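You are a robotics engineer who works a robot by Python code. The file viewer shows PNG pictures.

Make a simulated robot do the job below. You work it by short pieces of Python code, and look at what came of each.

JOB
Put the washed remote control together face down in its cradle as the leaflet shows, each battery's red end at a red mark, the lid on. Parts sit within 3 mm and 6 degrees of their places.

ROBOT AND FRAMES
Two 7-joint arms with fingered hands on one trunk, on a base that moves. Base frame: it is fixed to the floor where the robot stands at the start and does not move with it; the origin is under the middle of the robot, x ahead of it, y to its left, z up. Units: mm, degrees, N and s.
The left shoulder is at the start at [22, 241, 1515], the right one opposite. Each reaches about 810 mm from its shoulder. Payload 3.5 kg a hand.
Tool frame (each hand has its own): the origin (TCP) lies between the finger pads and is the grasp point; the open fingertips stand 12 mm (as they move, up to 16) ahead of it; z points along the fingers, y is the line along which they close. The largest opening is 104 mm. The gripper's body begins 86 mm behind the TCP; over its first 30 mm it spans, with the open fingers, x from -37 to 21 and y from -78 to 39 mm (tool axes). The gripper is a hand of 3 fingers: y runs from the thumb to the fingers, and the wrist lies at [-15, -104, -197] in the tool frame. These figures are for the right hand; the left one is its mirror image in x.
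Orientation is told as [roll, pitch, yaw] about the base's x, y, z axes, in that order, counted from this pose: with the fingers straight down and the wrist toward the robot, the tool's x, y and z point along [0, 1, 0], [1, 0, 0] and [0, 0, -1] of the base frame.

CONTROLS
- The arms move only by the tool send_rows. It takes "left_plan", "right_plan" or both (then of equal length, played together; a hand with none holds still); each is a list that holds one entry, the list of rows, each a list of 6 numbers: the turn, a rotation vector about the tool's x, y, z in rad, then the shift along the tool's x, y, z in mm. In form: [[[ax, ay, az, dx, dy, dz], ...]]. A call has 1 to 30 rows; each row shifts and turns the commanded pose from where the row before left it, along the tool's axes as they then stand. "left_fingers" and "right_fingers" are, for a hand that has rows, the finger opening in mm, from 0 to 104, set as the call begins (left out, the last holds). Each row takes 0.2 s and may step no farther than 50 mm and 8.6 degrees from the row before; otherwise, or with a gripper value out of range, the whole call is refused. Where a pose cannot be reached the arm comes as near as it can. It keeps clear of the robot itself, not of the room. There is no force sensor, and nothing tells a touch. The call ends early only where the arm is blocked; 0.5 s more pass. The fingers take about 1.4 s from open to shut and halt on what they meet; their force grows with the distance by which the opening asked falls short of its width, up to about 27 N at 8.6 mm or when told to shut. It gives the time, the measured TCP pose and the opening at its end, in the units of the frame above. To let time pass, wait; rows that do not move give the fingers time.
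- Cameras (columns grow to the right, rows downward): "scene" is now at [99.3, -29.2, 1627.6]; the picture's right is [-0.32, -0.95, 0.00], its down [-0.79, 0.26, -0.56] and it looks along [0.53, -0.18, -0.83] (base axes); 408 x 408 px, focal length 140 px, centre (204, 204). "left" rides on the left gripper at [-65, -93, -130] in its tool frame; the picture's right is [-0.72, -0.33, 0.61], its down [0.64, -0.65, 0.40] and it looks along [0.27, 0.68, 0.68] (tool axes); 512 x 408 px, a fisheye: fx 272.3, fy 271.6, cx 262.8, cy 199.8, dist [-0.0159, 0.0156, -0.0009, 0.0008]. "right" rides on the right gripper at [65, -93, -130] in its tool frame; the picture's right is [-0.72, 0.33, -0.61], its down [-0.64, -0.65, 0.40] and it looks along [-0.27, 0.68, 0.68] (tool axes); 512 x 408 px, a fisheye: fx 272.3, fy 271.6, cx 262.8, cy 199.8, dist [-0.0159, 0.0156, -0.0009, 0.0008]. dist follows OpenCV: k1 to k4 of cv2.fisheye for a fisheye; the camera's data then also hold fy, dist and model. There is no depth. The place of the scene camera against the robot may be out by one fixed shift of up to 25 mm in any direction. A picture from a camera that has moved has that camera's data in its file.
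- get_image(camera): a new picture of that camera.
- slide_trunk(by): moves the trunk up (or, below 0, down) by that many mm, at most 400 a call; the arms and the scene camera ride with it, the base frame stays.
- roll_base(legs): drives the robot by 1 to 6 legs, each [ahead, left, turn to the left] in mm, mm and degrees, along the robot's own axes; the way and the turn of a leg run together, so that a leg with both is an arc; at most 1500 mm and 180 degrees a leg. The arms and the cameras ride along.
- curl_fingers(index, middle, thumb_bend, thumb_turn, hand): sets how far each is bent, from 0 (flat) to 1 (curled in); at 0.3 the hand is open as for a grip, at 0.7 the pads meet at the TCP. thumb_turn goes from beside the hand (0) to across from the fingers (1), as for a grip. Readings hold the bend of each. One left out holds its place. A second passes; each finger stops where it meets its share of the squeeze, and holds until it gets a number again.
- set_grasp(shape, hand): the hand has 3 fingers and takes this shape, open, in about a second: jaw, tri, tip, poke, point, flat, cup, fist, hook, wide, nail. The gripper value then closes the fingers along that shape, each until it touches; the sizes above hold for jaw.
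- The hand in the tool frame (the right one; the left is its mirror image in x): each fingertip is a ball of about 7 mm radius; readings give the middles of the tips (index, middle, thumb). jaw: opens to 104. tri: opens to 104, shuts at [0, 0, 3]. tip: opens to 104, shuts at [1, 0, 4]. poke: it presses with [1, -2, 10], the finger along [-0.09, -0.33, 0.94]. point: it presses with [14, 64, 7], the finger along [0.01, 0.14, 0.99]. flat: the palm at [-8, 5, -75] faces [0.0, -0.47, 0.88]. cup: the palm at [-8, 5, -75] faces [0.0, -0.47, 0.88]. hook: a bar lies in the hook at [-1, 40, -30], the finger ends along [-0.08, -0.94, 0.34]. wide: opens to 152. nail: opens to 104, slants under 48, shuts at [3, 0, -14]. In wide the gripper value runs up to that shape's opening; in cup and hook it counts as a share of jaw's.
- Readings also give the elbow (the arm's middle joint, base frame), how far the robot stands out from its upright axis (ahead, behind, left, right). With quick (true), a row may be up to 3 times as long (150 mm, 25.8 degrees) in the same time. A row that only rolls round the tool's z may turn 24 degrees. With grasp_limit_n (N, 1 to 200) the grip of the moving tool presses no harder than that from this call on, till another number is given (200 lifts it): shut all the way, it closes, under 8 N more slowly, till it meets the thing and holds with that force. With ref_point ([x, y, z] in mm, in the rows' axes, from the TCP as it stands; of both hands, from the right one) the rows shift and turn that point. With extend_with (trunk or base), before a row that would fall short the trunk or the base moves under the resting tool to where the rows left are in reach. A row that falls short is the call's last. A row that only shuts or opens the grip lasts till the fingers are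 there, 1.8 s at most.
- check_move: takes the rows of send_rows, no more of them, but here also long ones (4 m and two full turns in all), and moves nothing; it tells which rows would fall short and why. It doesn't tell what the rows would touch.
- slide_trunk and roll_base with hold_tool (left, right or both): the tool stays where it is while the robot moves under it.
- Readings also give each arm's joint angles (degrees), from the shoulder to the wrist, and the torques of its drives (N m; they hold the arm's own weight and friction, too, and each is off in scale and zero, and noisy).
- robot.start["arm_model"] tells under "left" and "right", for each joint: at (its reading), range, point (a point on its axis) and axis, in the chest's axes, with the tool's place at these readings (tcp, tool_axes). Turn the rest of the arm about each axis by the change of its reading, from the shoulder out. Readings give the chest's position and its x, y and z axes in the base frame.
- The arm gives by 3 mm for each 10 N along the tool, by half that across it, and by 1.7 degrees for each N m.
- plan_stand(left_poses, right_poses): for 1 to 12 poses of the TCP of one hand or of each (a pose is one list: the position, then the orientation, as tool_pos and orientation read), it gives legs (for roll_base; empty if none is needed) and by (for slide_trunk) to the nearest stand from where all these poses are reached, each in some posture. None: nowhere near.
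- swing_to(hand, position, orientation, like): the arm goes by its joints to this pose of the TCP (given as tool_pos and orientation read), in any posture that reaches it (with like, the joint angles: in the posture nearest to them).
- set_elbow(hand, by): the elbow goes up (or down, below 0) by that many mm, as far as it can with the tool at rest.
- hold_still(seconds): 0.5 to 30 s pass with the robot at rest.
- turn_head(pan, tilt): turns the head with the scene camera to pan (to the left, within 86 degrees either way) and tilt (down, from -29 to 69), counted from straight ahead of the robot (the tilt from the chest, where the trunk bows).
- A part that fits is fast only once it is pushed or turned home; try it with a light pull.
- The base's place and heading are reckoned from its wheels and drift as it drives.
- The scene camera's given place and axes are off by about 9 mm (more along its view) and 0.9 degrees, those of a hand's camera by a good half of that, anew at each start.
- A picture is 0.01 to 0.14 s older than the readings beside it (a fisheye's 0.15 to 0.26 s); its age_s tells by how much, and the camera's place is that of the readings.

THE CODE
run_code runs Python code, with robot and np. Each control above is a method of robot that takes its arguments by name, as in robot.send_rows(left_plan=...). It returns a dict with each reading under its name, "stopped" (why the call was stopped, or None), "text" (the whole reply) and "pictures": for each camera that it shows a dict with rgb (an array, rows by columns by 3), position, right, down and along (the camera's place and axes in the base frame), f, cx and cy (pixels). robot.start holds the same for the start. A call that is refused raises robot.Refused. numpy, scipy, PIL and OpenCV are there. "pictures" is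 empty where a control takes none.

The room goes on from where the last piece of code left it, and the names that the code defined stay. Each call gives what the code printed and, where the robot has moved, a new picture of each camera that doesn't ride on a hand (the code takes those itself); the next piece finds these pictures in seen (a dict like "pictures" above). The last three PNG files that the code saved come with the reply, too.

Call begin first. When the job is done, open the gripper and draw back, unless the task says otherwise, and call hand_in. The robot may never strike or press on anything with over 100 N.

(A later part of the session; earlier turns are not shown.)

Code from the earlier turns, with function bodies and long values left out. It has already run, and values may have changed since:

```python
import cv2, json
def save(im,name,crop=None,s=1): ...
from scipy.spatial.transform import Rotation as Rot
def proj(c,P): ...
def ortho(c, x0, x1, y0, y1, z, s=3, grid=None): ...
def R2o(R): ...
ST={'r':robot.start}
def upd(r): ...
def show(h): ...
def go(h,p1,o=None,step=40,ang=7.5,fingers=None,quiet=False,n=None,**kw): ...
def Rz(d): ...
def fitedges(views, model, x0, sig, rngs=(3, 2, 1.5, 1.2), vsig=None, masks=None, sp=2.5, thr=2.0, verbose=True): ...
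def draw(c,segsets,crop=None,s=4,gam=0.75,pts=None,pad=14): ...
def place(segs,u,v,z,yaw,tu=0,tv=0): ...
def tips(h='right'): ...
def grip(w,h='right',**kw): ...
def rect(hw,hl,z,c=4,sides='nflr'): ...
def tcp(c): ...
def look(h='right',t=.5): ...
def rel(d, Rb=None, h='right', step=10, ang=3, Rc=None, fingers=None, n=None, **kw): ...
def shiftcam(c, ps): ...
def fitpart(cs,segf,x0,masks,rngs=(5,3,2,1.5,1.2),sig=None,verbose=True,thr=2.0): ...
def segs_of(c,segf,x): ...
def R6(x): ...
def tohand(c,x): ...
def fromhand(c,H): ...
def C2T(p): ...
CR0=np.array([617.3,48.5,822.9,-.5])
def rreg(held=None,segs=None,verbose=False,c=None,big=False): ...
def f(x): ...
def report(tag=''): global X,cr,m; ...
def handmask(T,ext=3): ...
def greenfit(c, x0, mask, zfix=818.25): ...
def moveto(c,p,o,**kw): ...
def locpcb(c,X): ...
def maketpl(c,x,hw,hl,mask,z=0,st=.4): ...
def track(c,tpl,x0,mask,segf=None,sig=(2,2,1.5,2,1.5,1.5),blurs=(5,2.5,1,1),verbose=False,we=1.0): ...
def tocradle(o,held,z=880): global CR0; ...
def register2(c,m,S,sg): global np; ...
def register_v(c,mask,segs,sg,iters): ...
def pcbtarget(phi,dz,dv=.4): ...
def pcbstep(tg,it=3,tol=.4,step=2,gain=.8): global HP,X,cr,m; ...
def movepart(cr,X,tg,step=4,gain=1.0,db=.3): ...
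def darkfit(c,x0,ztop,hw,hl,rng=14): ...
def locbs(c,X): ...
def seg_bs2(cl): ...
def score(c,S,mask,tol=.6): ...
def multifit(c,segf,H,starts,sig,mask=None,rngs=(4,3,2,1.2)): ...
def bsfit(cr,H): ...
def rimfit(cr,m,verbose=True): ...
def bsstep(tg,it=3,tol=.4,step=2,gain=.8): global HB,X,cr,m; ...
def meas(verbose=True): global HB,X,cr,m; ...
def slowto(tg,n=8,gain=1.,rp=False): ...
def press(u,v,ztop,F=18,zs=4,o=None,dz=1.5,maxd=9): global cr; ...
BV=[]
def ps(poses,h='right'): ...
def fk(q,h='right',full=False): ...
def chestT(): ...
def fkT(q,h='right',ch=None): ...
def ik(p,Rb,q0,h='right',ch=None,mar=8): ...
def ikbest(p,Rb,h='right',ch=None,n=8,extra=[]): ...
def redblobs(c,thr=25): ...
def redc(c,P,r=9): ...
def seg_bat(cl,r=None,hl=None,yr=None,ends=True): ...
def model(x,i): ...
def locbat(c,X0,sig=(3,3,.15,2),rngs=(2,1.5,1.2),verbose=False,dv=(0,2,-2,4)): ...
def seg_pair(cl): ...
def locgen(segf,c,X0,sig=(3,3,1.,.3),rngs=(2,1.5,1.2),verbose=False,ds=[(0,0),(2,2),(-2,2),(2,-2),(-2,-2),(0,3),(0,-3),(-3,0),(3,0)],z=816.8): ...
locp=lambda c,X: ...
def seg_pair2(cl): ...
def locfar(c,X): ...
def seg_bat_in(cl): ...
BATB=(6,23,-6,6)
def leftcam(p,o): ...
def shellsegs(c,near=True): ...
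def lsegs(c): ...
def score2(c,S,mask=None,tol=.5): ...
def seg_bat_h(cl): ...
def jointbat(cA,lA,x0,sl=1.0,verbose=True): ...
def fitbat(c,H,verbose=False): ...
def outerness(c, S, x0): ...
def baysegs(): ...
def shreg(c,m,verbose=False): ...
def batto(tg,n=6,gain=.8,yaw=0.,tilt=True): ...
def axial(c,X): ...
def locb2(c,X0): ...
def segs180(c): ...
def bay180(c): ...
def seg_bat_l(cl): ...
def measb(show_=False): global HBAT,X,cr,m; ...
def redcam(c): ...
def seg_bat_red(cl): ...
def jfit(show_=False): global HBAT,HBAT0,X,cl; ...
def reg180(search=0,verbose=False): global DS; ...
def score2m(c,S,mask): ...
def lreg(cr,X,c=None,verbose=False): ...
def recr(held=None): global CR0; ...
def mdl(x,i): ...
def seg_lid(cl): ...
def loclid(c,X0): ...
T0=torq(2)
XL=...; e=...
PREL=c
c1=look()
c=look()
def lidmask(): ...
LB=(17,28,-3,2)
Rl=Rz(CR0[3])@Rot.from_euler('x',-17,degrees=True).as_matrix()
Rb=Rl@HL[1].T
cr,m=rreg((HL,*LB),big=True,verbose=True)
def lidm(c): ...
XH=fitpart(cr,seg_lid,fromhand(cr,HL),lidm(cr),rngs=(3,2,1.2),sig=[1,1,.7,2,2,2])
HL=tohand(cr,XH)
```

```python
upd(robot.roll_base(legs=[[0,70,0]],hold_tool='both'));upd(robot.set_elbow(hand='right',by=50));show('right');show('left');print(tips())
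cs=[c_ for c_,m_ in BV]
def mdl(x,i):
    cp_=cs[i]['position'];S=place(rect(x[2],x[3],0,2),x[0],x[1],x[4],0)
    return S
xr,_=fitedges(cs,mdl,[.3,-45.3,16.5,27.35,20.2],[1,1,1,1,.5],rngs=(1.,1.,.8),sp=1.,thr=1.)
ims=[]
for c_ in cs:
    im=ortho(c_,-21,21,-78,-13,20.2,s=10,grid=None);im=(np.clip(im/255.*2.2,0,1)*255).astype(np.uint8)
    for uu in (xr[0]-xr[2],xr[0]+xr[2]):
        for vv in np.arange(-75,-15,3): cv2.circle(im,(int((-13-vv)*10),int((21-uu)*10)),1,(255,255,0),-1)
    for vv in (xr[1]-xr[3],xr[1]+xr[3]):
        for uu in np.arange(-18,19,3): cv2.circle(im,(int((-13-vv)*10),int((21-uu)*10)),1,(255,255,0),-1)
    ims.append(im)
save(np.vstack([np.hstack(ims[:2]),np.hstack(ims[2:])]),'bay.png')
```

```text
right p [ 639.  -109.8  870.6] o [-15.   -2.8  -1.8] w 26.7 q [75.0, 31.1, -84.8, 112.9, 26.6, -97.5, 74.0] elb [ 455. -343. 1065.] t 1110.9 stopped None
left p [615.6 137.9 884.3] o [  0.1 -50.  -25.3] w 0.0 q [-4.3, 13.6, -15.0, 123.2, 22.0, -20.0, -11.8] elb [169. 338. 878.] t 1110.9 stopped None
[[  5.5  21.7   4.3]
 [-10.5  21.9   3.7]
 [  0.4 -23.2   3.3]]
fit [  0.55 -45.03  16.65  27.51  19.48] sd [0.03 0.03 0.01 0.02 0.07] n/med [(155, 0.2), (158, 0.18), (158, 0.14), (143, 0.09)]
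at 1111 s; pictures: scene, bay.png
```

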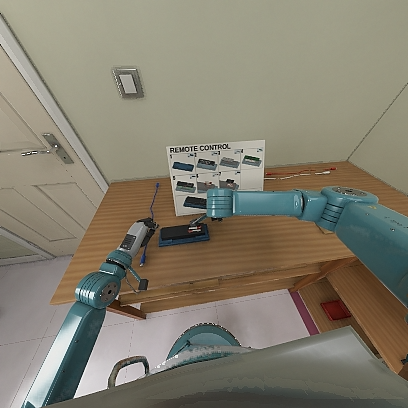

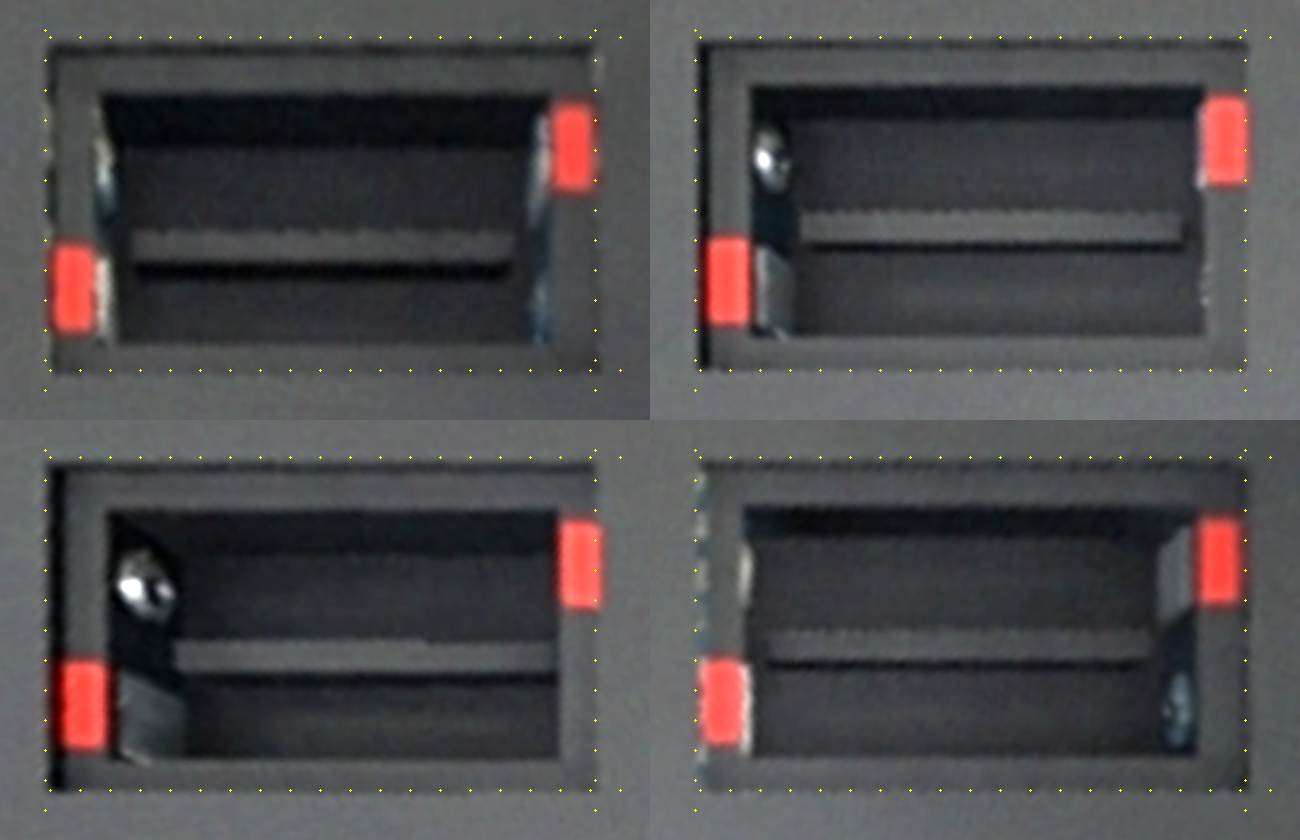

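```python
REC=np.array([.25,-45.35,16.45,27.45,20.2])
def recsegs(sides='nflr'): return place(rect(REC[2],REC[3],0,.5,sides),REC[0],REC[1],REC[4],0)
def regL(H=None,search=2.5):
    c,m=rreg((H,*LB) if H else None,big=True)
    S=shellsegs(c);g=np.arange(-search,search+.1,.5);b=max(((score2m(c,place(S,a,b_,.2,0),m),a,b_) for a in g for b_ in g))[1:]
    x,_=fitedges([c],lambda x,i:place(S,x[0],x[1],x[2],x[3]),[*b,.3,0],[1,1,.3,.4],rngs=(1.5,1.2,1.2),masks=[m],thr=1.5,sp=1.5,verbose=False)
    return shiftcam(c,x),m,x
def lowpts(X): return [(X[:3]+R6(X)@[s_*15.95,26.85,-1.6]) for s_ in (1,-1)]
def lidto(low,tilt=19,yaw=0,n=6,gain=1.,rot=True):
    p,Rr=tcp(cr);Rt=Rz(yaw)@Rot.from_euler('x',-tilt,degrees=True).as_matrix();Rb=Rt@HL[1].T if rot else Rr
    lp=HL[0]+HL[1]@[0,26.85,-1.6];d=np.array(low)-Rb@lp-p;d0=(Rr-Rb)@lp
    rel(d0+(d-d0)*gain,Rb,Rc=Rr,n=n)
def showL(X):
    q=proj(cr,X[:3]).round().astype(int);a=dict(cr);a['rgb']=np.clip(np.asarray(cr['rgb'])*1.7,0,255)
    cr_=(q[0]-75,q[1]-60,q[0]+50,q[1]+55);save(np.hstack([draw(a,[],crop=cr_,s=6,gam=.8),draw(a,[segs_of(cr,seg_lid,X),recsegs()+shellsegs(cr)],crop=cr_,s=6,gam=.8)]),'r1.png')
    cl=lregL(X);q=proj(cl,X[:3]).round().astype(int);cr_=(q[0]-55,q[1]-45,min(512,q[0]+55),q[1]+60)
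    save(np.hstack([draw(cl,[],crop=cr_,s=6,gam=.55),draw(cl,[segs_of(cl,seg_lid,X),recsegs()+lsegs(cl)],crop=cr_,s=6,gam=.55)]),'l2.png');return cl
def lregL(X):
    global BATB
    keep=BATB;BATB=LB
    try: return lreg(cr,X)
    finally: BATB=keep
recr((HL,*LB));cr,m,xs=regL(HL);print(xs.round(2));DS=np.array([xs[0],0])
lidto([0.2,-24,40],n=14);cr,m,xs=regL(HL);print(xs.round(2));save(draw(cr,[recsegs(),baysegs(),shellsegs(cr)],s=4,gam=.55),'r0.png')
lidto([0.2,-20,28],n=8,gain=.95);cr,m,xs=regL(HL);X=fromhand(cr,HL);print(xs.round(2),X.round(2),np.round(lowpts(X),2),tips());show('right')
cl=showL(X)
```

```text
reg [0.01 0.07 0.15] [-0.02  0.11  0.7 ] edges 55 0.47
CR0 [614.71  39.43 822.15  -2.12]
[-1.24  0.28  0.62 -0.06]
[-1.39  0.18  0.13  0.09]
[-1.44  0.13  0.01  0.12] [  0.56 -45.65  39.69  -0.21 -18.98   0.01] [[ 16.6  -20.84  29.44]
 [-15.3  -20.72  29.45]] [[  5.5  21.7   4.3]
 [-10.5  21.9   3.7]
 [  0.4 -23.2   3.3]]
right p [611.1 -11.3 868. ] o [-16.6  -3.3  -2.1] w 26.7 q [74.2, 12.2, -86.9, 104.9, 24.6, -108.1, 79.4] elb [ 476. -244. 1049.] t 1118.1 stopped None
at 1119 s; pictures: scene, r0.png, r1.png, l2.png
```

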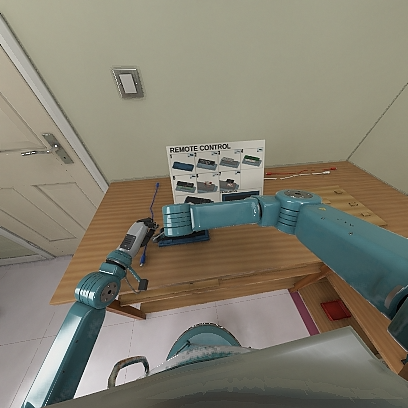

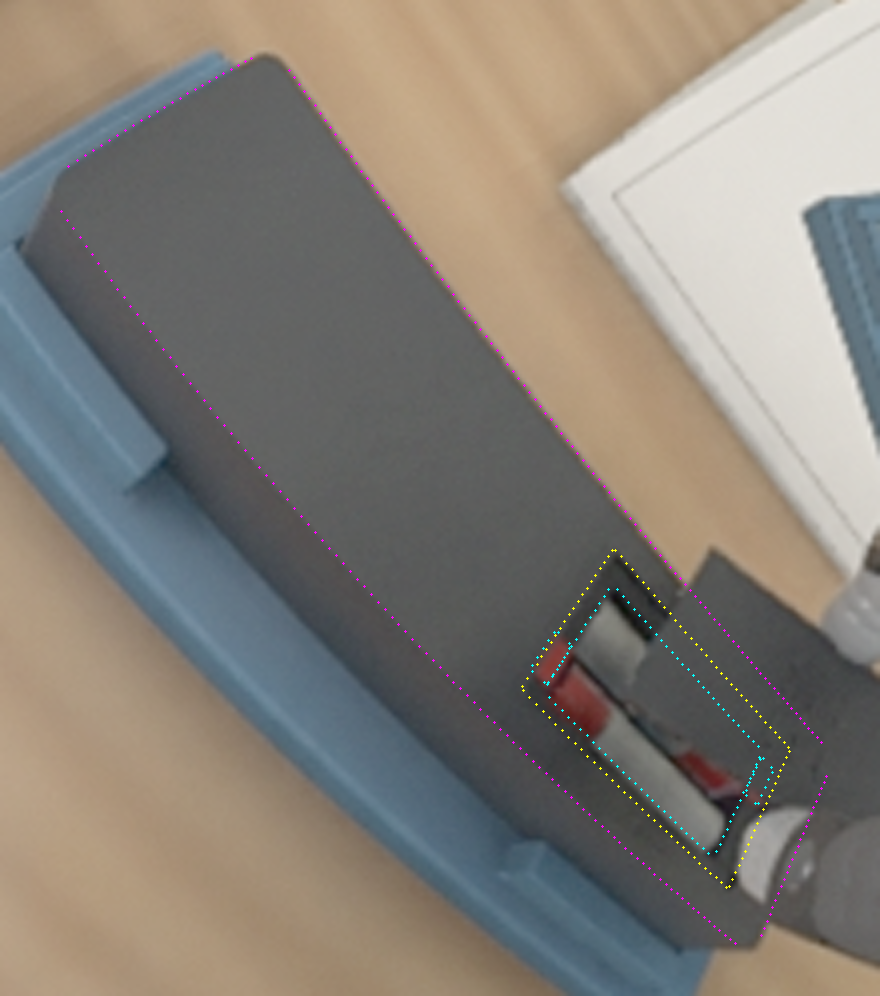

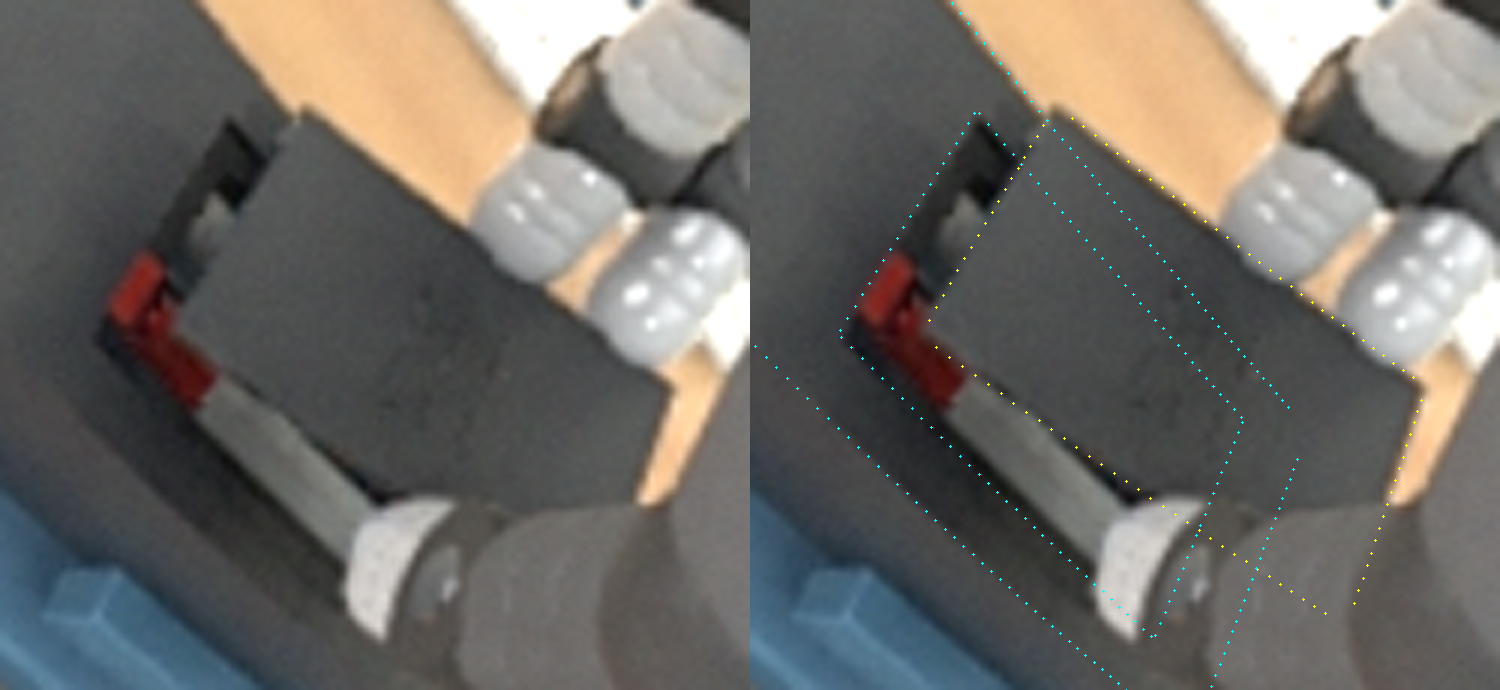

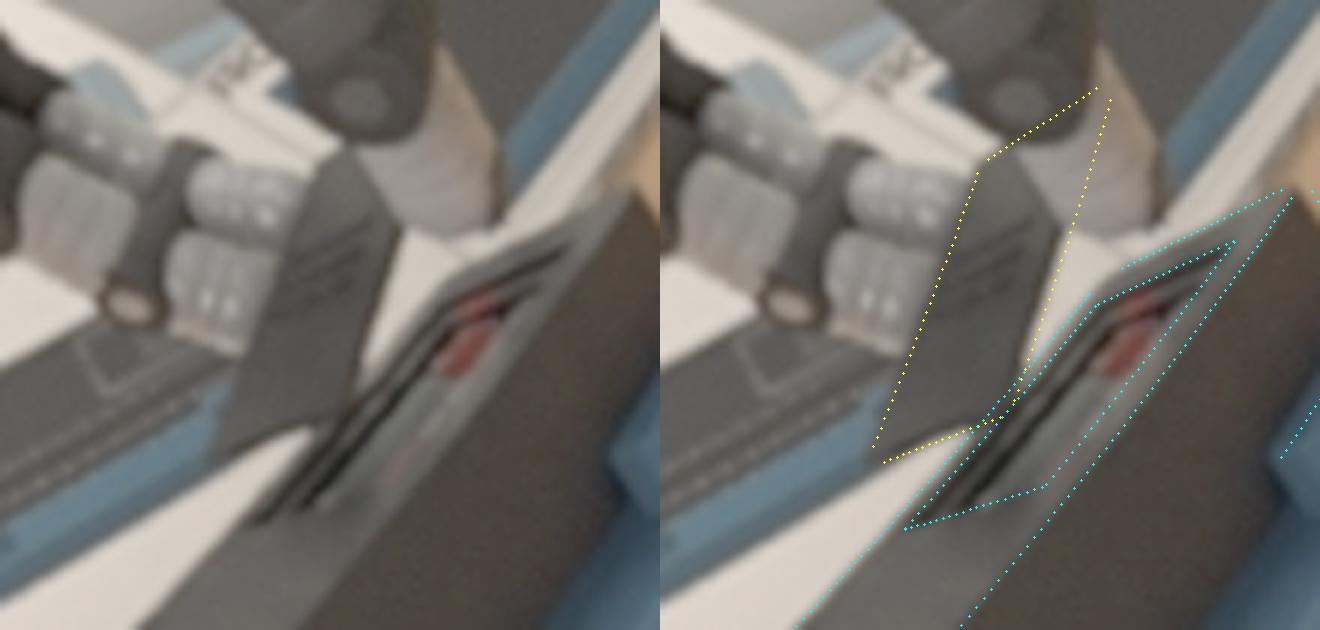

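```python
SL=[((-15.5,-17.9,20.2),(16,-17.9,20.2)),((16.7,-18.6,20.2),(16.7,-27,20.2)),((-16.2,-18.6,20.2),(-16.2,-55,20.2))]
yl,_=fitedges([cr],lambda y,i:place(SL,y[0],y[1],0,0),[0,0],[1,1],rngs=(1.5,1.2,1.2),thr=1.,sp=1.)
for S_ in SL: print(fitedges([cr],lambda y,i:place([S_],y[0],y[1],0,0),[0,0],[1,1],rngs=(1.5,1.2,1.2),thr=1.,sp=1.,verbose=False)[0].round(2))
def measL(show_=False):
    global cr,m,X,HL,xs
    cr,m,xs=regL(HL);cr=shiftcam(cr,[yl[0],yl[1],0,0])
    X=fitpart(cr,seg_lid,fromhand(cr,HL),lidm(cr),rngs=(1.5,1.2,1.2),sig=[.4,.4,.2,.7,.4,.3],verbose=False,thr=1.5);HL=tohand(cr,X)
    print('shell',xs.round(2),'X',X.round(2),'low',np.round(lowpts(X),2).tolist(),'inhand',HL[0].round(2),'tips',tips()[:,1:].tolist(),'tq',np.round(ST['r']['right_joint torques'][:4],2))
    if show_: showL(X)
measL()
lidto([0.25,-20,23.5],n=6,gain=.9,rot=False);measL(True)
```

```text
fit [-0.12 -0.5 ] sd [0.05 0.04] n/med [(74, 0.22)]
[ 0.  -0.5]
[-0.23 -0.  ]
[ 0. -0.]
shell [-1.4   0.17 -0.07  0.07] X [  0.6  -44.97  39.82  -0.13 -18.97  -0.19] low [[16.64, -20.14, 29.63], [-15.26, -20.07, 29.53]] inhand [ 7.79 -0.68  3.29] tips [[21.7, 4.3], [21.9, 3.7], [-23.2, 3.3]] tq [11.2  -1.34  4.79  1.39]
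shell [-1.43  0.13  0.07  0.16] X [ -0.01 -46.03  33.18  -0.48 -18.77  -0.43] low [[16.22, -21.26, 23.15], [-15.68, -20.99, 22.91]] inhand [ 7.75 -0.71  3.23] tips [[21.7, 4.3], [21.9, 3.7], [-23.2, 3.3]] tq [11.42 -1.5   4.84  1.44]
at 1122 s; pictures: scene, r1.png, l2.png
```

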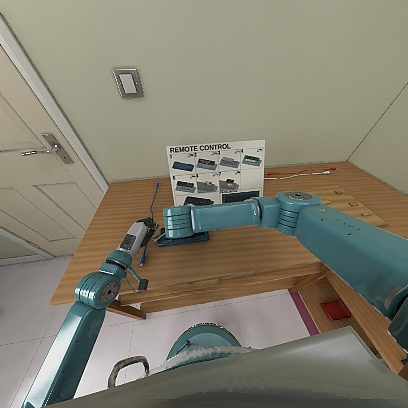

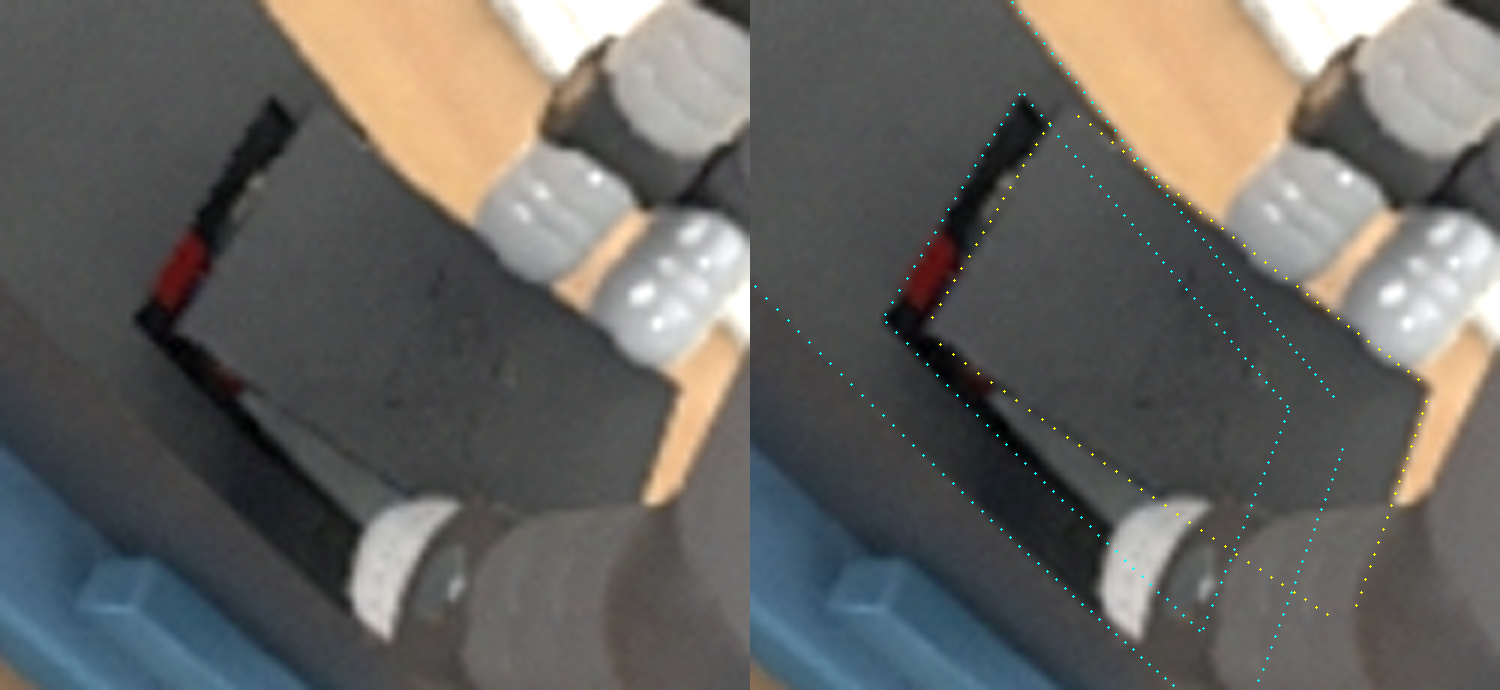

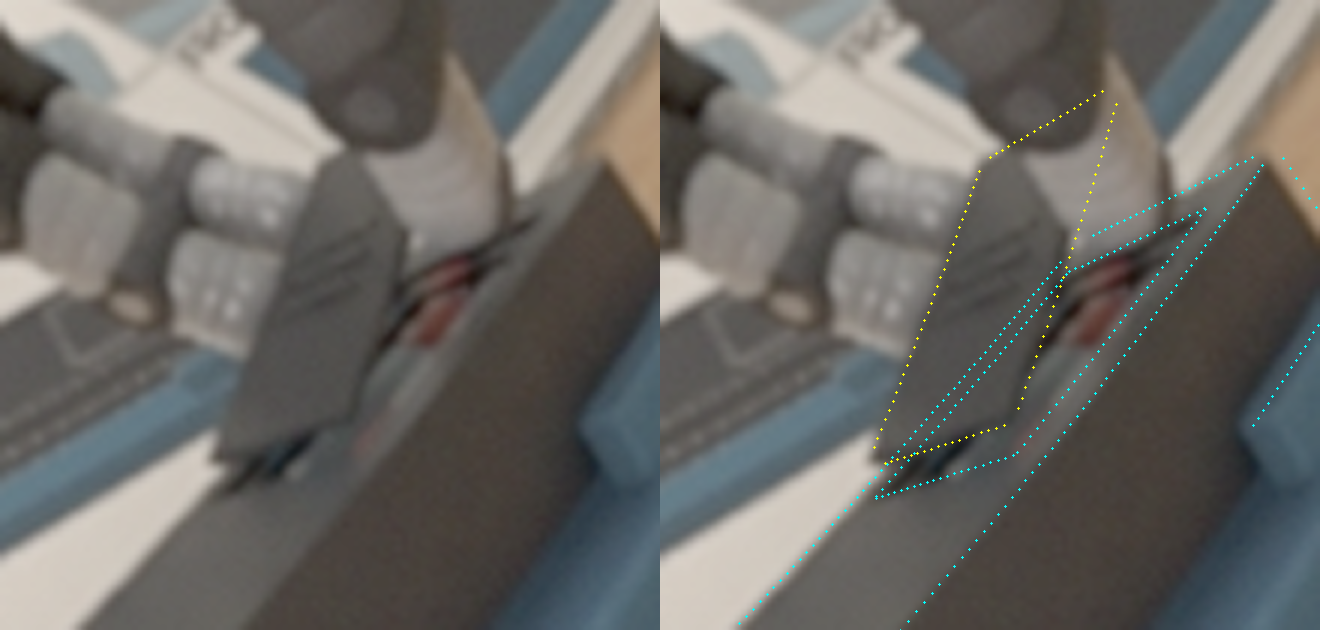

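```python
lidto([0.25,-20.4,21.2],n=5,gain=.7,rot=False);measL()
lp=np.mean(lowpts(X),0)
for k in range(4):
    if abs(lp[0]-.25)<.35: break
    lidto([0.25,-20.4,21.],n=3,gain=.5,rot=False);measL();lp=np.mean(lowpts(X),0)
if abs(lp[0]-.25)<.45:
    rel([0,0,-min(lp[2]-19.3,1.6)],n=4)
measL(True)
```

```text
shell [-1.39  0.19  0.03  0.11] X [  0.21 -44.67  32.02  -0.84 -18.66  -0.47] low [[16.61, -19.98, 22.05], [-15.29, -19.52, 21.79]] inhand [ 7.9  -0.64  3.18] tips [[21.7, 4.3], [21.9, 3.7], [-23.2, 3.3]] tq [11.15 -1.11  4.81  1.5 ]
shell [-1.38  0.24 -0.03  0.11] X [  0.25 -45.92  31.78  -0.95 -18.49  -0.59] low [[16.71, -21.23, 21.92], [-15.18, -20.7, 21.59]] inhand [ 7.77 -0.62  3.17] tips [[21.7, 4.3], [21.9, 3.7], [-23.2, 3.3]] tq [11.28 -1.45  4.77  1.44]
shell [-1.4   0.21 -0.11  0.11] X [  0.33 -44.63  31.62  -0.67 -18.4   -0.69] low [[16.7, -19.84, 21.82], [-15.2, -19.47, 21.44]] inhand [ 7.84 -0.7   3.14] tips [[21.7, 4.3], [21.9, 3.7], [-23.2, 3.3]] tq [11.15 -0.88  4.75  1.47]
shell [-1.38  0.18 -0.04  0.11] X [ -0.66 -44.74  30.7   -0.36 -18.3   -0.71] low [[15.57, -19.85, 20.95], [-16.32, -19.65, 20.55]] inhand [ 7.8 -0.7  3.1] tips [[21.7, 4.3], [21.9, 3.7], [-23.2, 3.3]] tq [11.16 -1.66  4.77  1.43]
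shell [-1.4   0.21  0.12  0.08] X [  0.15 -45.8   31.75  -0.43 -18.13  -0.63] low [[16.39, -20.91, 22.05], [-15.5, -20.67, 21.7]] inhand [ 7.79 -0.72  3.11] tips [[21.7, 4.3], [21.9, 3.7], [-23.2, 3.3]] tq [11.05 -1.52  4.8   1.42]
shell [-1.45  0.22  0.04  0.06] X [  0.22 -46.33  28.65  -0.4  -17.75  -0.71] low [[16.46, -21.36, 19.14], [-15.44, -21.14, 18.75]] inhand [ 7.6  -0.52  3.07] tips [[21.7, 4.3], [21.9, 3.7], [-23.2, 3.3]] tq [11.12 -0.94  4.78  1.5 ]
at 1131 s; pictures: scene, r1.png, l2.png
```

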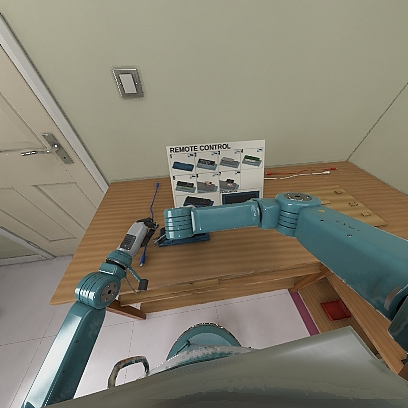

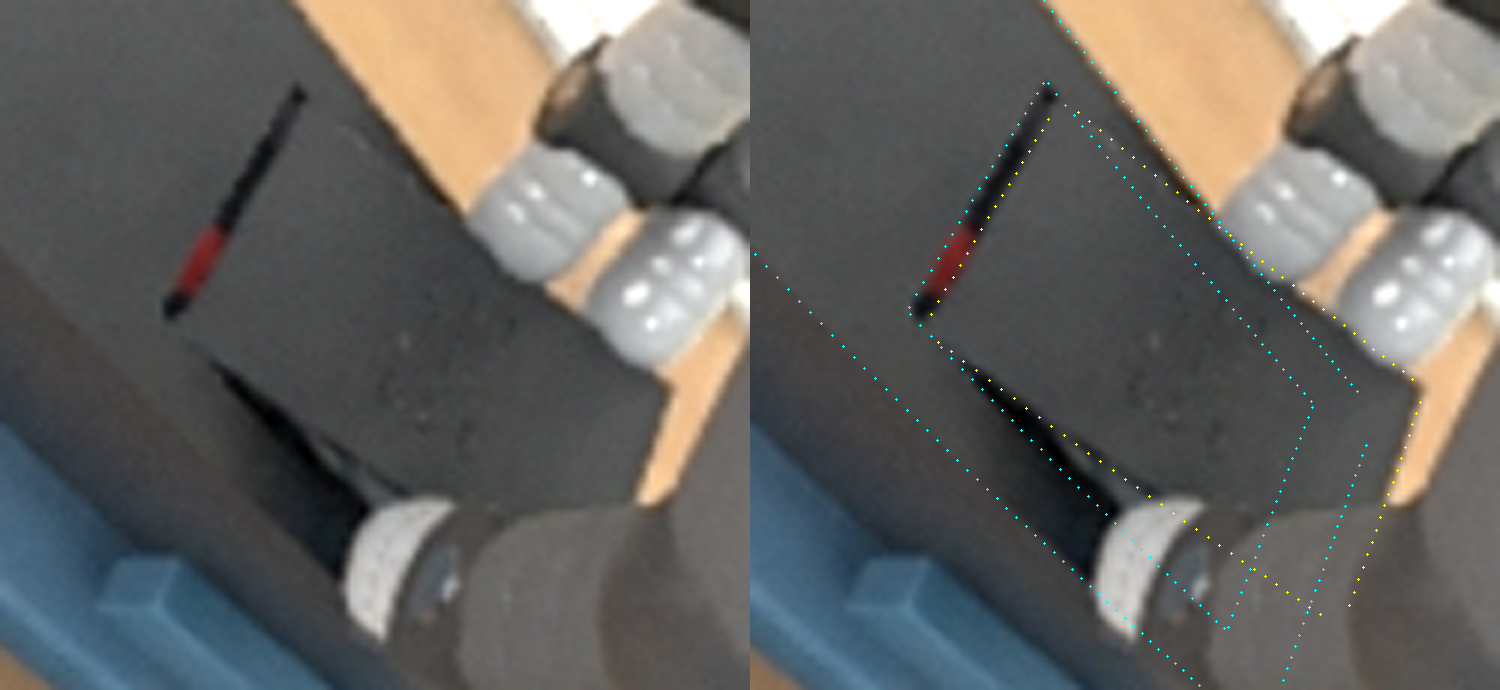

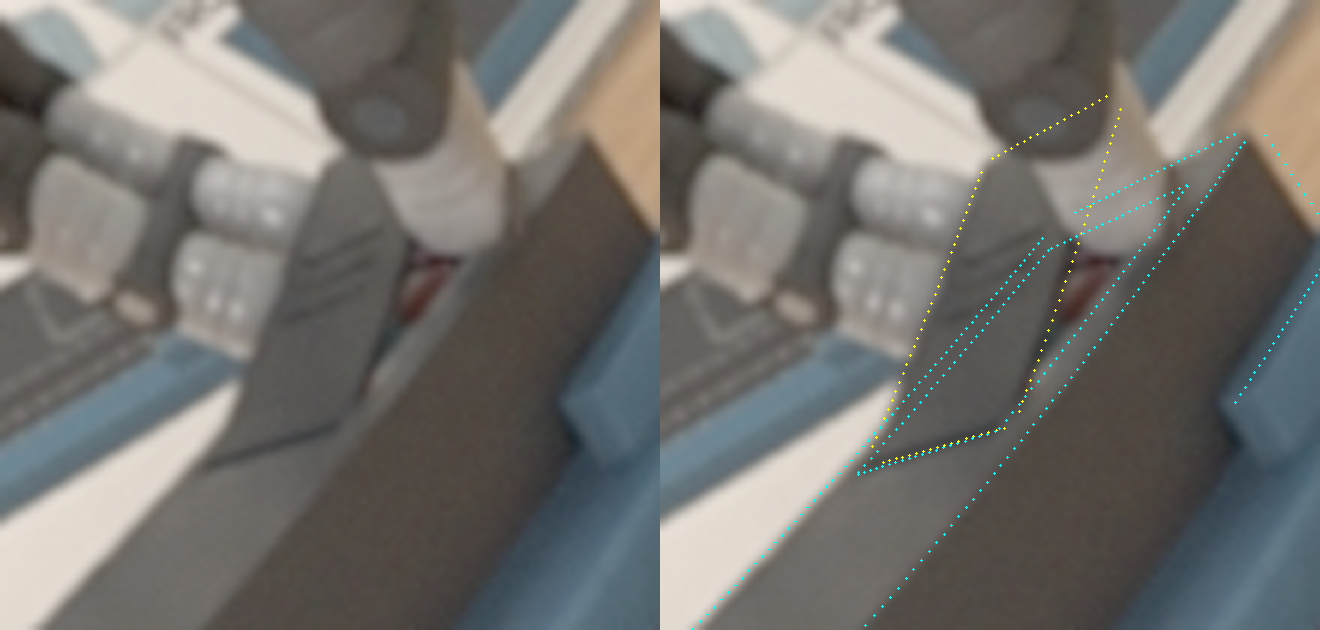

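```python
for k in range(5):
    lp=np.mean(lowpts(X),0)
    if lp[1]>-19.0: break
    rel([(0.3-lp[0])*.4,np.clip((-18.7-lp[1])*.55,.3,1.2),np.clip((18.7-lp[2])*.4,-.3,.3)],n=4);measL()
measL(True)
```

```text
shell [-1.41  0.14  0.05  0.09] X [  0.36 -44.08  29.81  -0.17 -17.63  -0.78] low [[16.51, -19.03, 20.37], [-15.39, -18.93, 19.94]] inhand [ 7.22 -0.66  3.11] tips [[21.7, 4.3], [21.9, 3.7], [-23.2, 3.3]] tq [11.06 -0.81  4.76  1.5 ]
shell [-1.43  0.13  0.06  0.09] X [  0.28 -44.12  29.73  -0.3  -17.6   -0.84] low [[16.5, -19.1, 20.32], [-15.39, -18.93, 19.85]] inhand [ 7.29 -0.76  3.1 ] tips [[21.7, 4.3], [21.9, 3.7], [-23.2, 3.3]] tq [11.12 -1.04  4.77  1.42]
at 1133 s; pictures: scene, r1.png, l2.png
```

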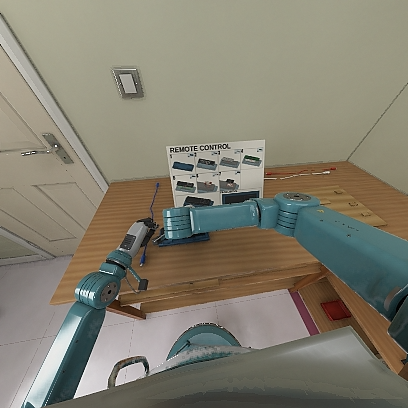

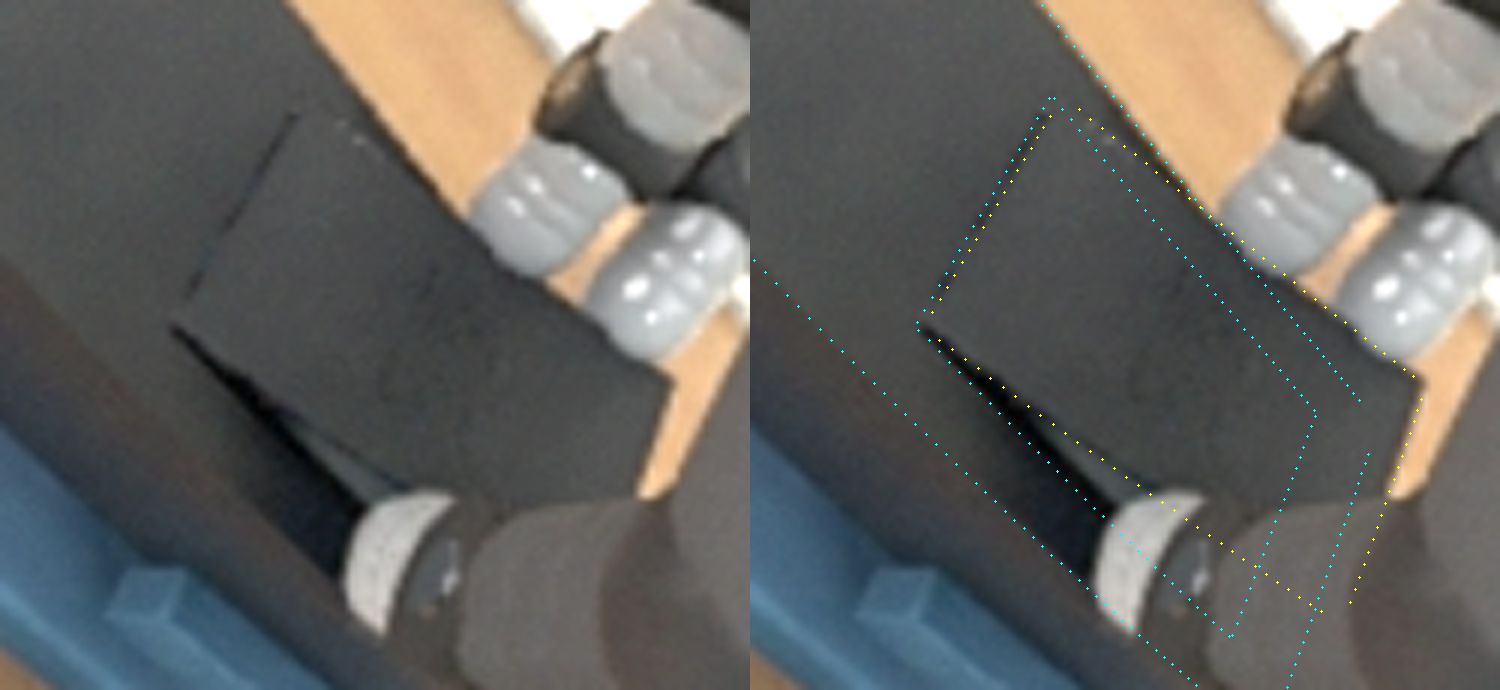

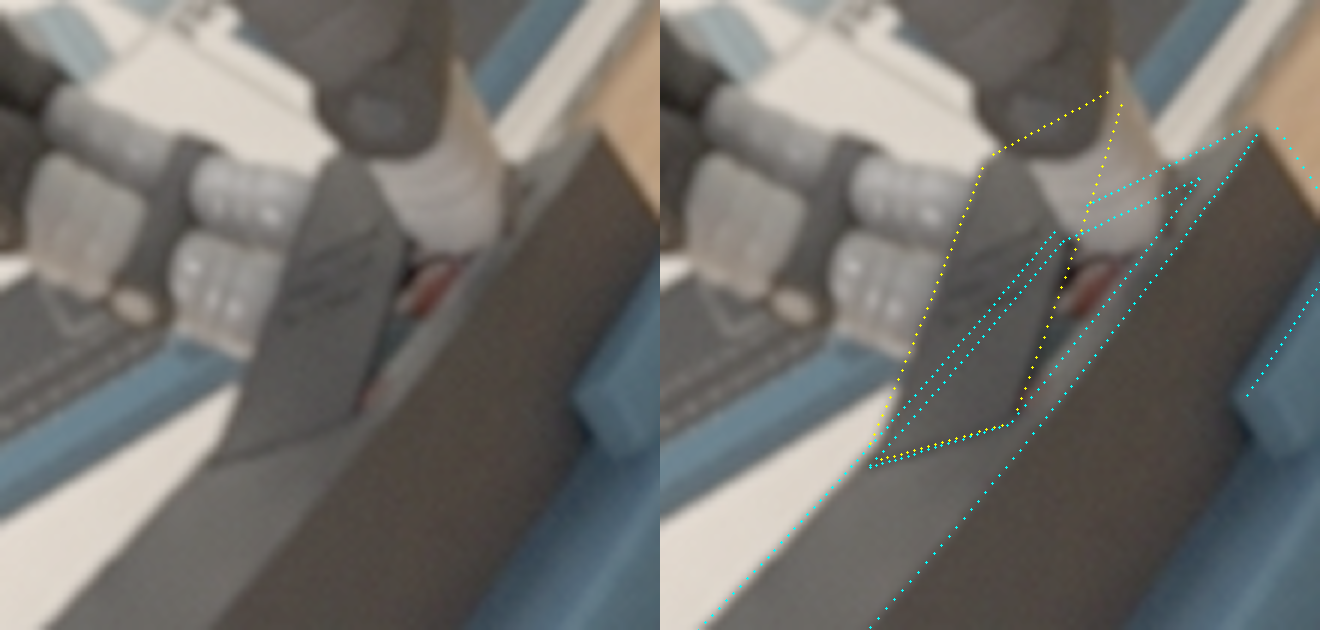

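```python
for k in range(4):
    lp=np.mean(lowpts(X),0)
    if lp[2]<18.9 or ST['r']['right_joint torques'][0]<10.4: break
    rel([0,0,-.7],n=3);measL()
measL(True)
```

```text
shell [-1.35  0.16 -0.01  0.12] X [  0.11 -44.95  29.63  -0.06 -17.45  -0.88] low [[16.23, -19.84, 20.3], [-15.67, -19.8, 19.81]] inhand [ 7.65 -0.74  3.01] tips [[21.7, 4.3], [21.9, 3.7], [-23.2, 3.3]] tq [11.19 -1.5   4.74  1.44]
shell [-1.51  0.11  0.15  0.05] X [ -0.06 -44.43  28.79  -0.24 -17.08  -0.76] low [[16.12, -19.31, 19.59], [-15.78, -19.17, 19.16]] inhand [ 6.95 -0.23  3.06] tips [[21.7, 4.3], [21.9, 3.7], [-23.2, 3.3]] tq [10.94 -1.11  4.66  1.53]
shell [-1.45  0.22 -0.07  0.01] X [  0.61 -44.7   28.23  -0.1  -16.88  -0.84] low [[16.74, -19.5, 19.14], [-15.16, -19.44, 18.67]] inhand [ 6.67 -0.44  3.16] tips [[19.9, 4.0], [21.9, 3.7], [-23.2, 3.3]] tq [ 9.66 -1.45  3.92  1.07]
shell [-1.35  0.23 -0.09  0.06] X [  0.26 -44.59  28.24  -0.02 -16.77  -0.79] low [[16.35, -19.35, 19.18], [-15.55, -19.34, 18.74]] inhand [ 6.81 -0.61  3.17] tips [[19.9, 4.0], [21.9, 3.7], [-23.2, 3.3]] tq [10.04 -1.18  4.02  1.12]
at 1138 s; pictures: scene, r1.png, l2.png
```

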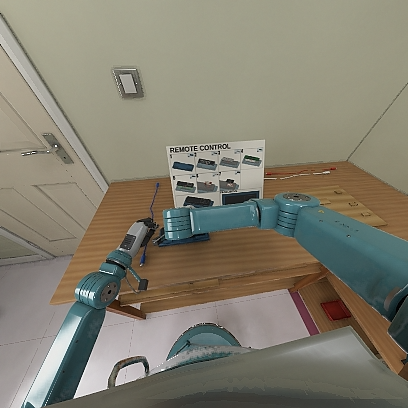

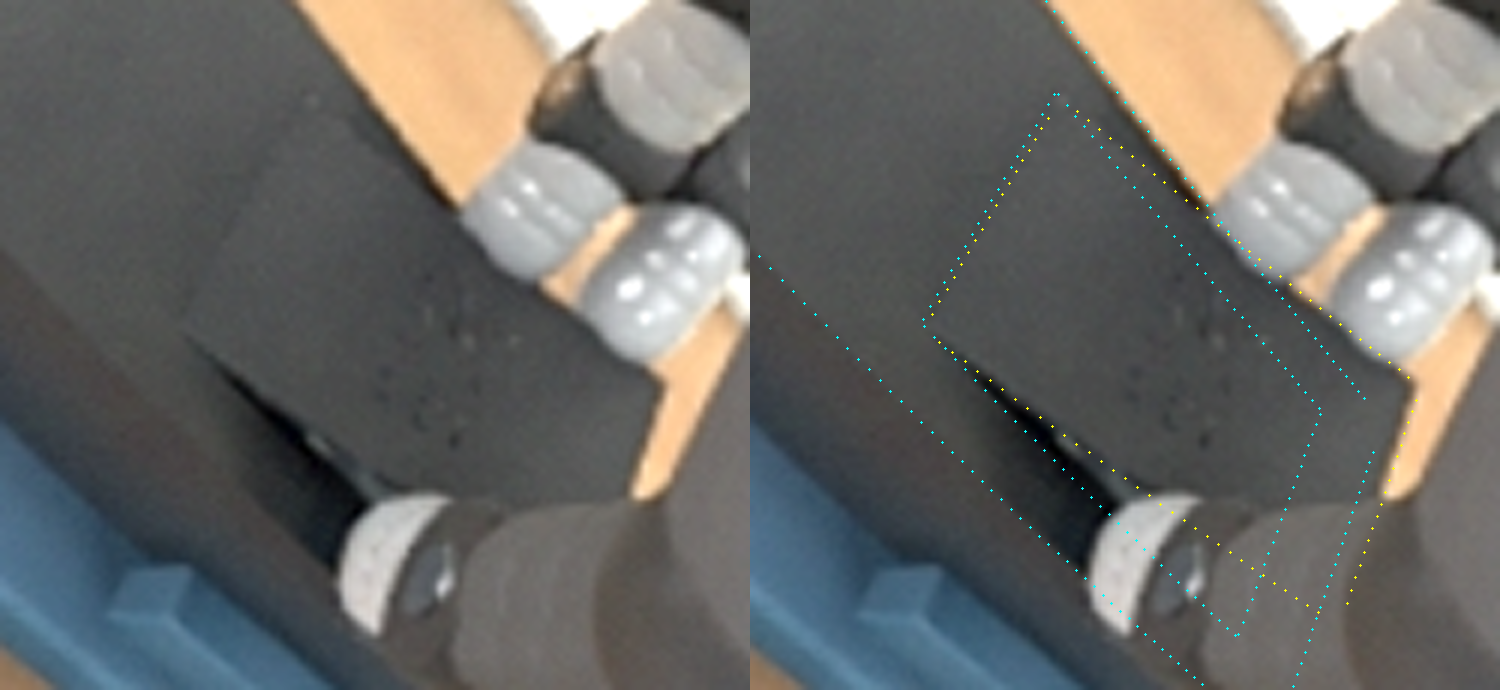

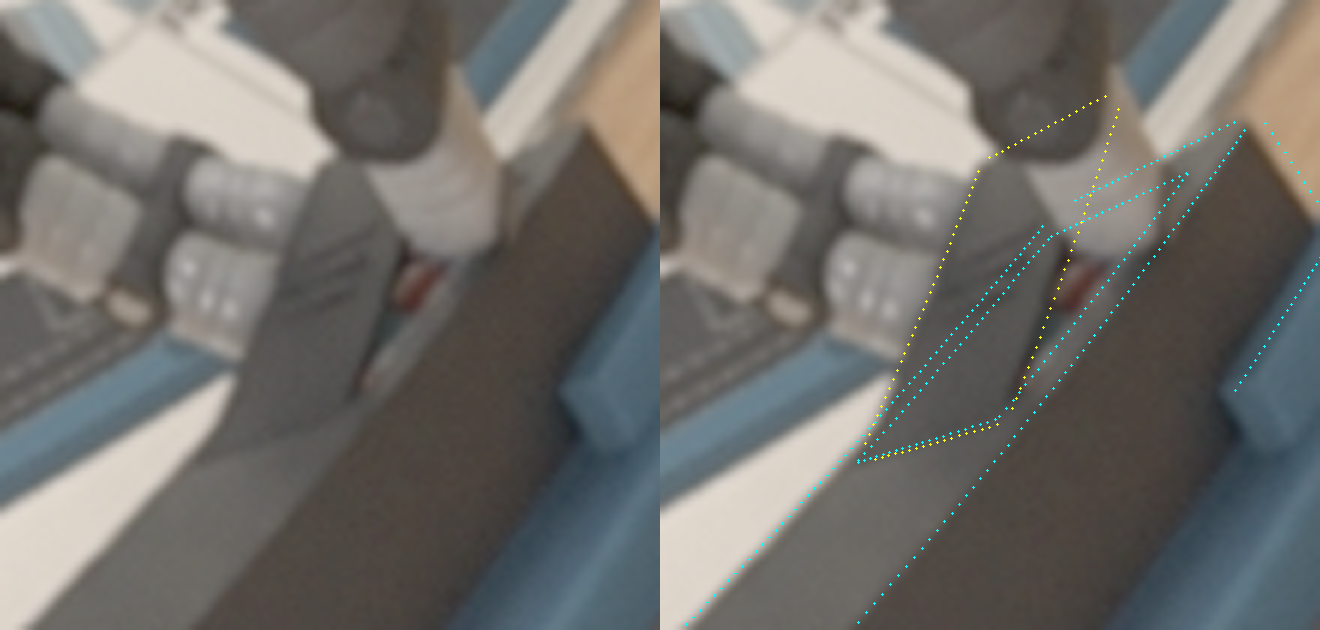

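```python
grip(40)
rel([0,0,22],step=4)
cr,m,xs=regL(None);print(xs.round(2))
XLe=np.array([.25,-45.35,20.1,0,0,0]);cl=showL(XLe)
```

```text
grip 40 -> 38.9 [[6.5, 26.2, 4.5], [-11.5, 26.7, 4.2], [0.3, -28.8, 3.0]] [0.55, 0.55, 0.55, 1.0]
[-1.4   0.93  0.48 -0.06]
at 1143 s; pictures: scene, r1.png, l2.png
```

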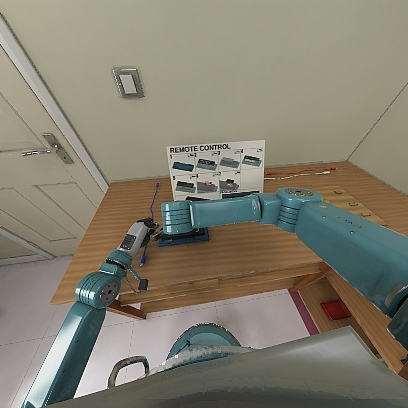

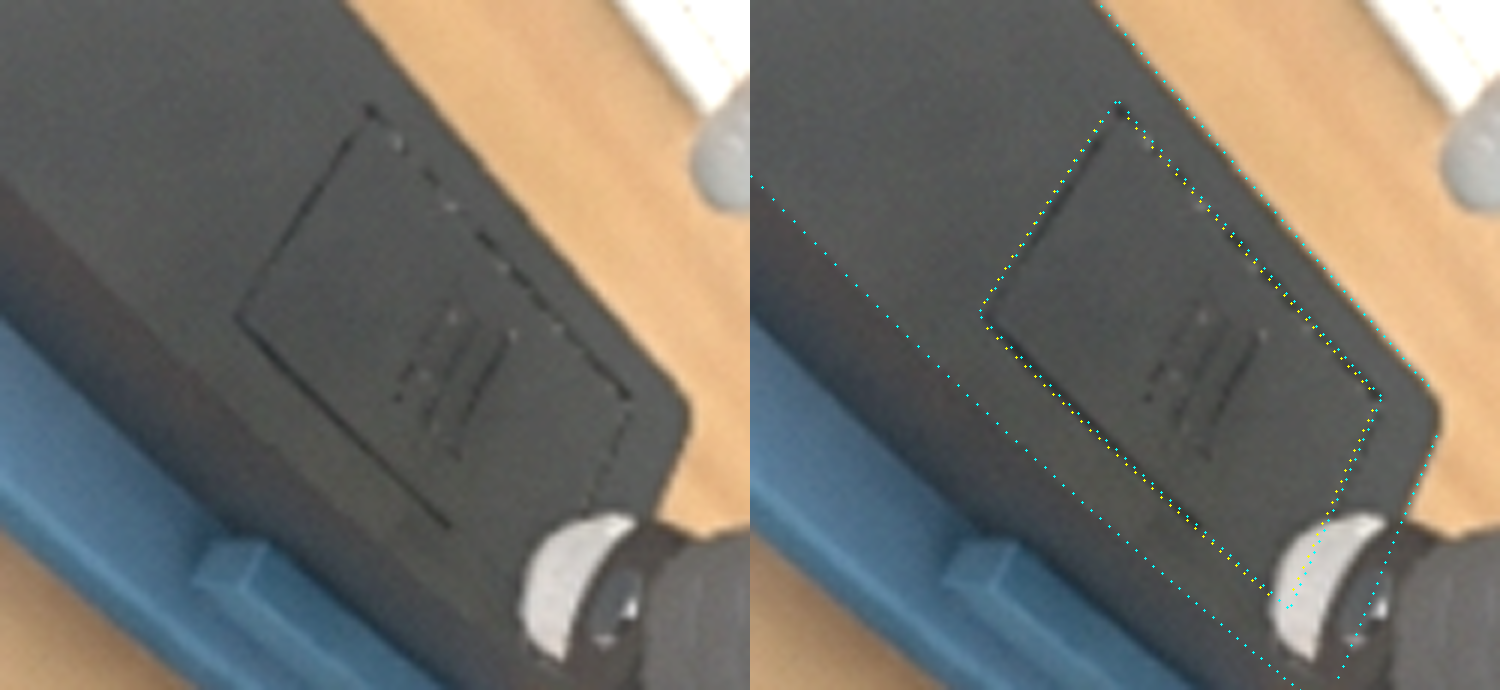

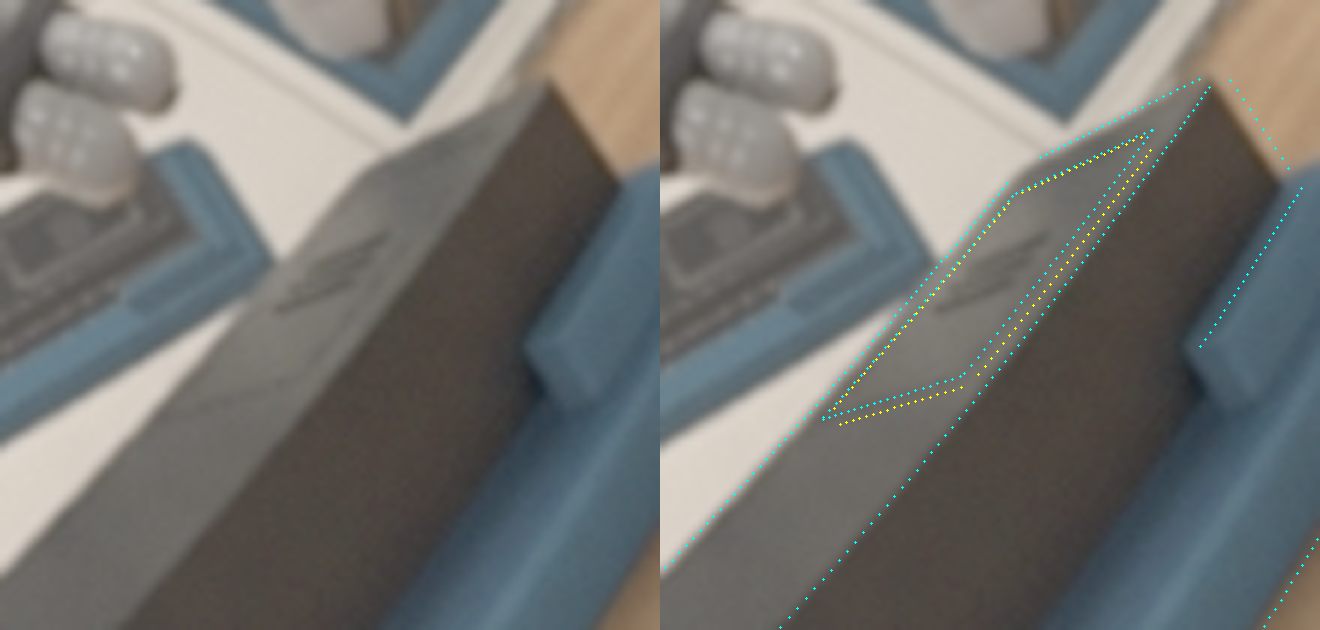

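```python
go('right',C2T([-1,-43,60]),(0,-1.5,CR0[3]),step=8,ang=4)
grip(6,grasp_limit_n=200)
press(-1.1,-43,20.1,F=20,zs=4,dz=1.5,maxd=11)
rel([0,0,15],step=8)
cr,m,xs=regL(None);print(xs.round(2));cl=showL(XLe)
```

```text
right p [614.4  -4.1 882.9] o [-0.2 -1.3 -2.2] w 38.9 q [70.5, 20.6, -78.7, 112.5, 26.9, -97.4, 82.6] elb [ 461. -288. 1038.] t 1144.0 stopped None
grip 6 -> 5.6 [[6.5, 11.0, 4.0], [-10.3, 10.3, 4.2], [0.7, -11.3, 2.8]] [0.68, 0.68, 0.68, 1.0]
press [ -0.9  -41.16  30.71] [(np.float64(21.83), np.float64(0.1)), (np.float64(21.4), np.float64(2.7)), (np.float64(21.16), np.float64(4.3)), (np.float64(20.98), np.float64(6.9)), (np.float64(20.86), np.float64(7.0)), (np.float64(21.08), np.float64(10.2)), (np.float64(21.31), np.float64(13.7)), (np.float64(20.88), np.float64(16.6)), (np.float64(19.68), np.float64(14.2)), (np.float64(19.31), np.float64(16.7))] [[6.0, 7.2, 2.6], [-11.4, 9.0, 2.9], [-0.9, -8.1, 1.0]]
[-0.5  -0.61  0.49 -0.06]
at 1167 s; pictures: scene, r1.png, l2.png
```

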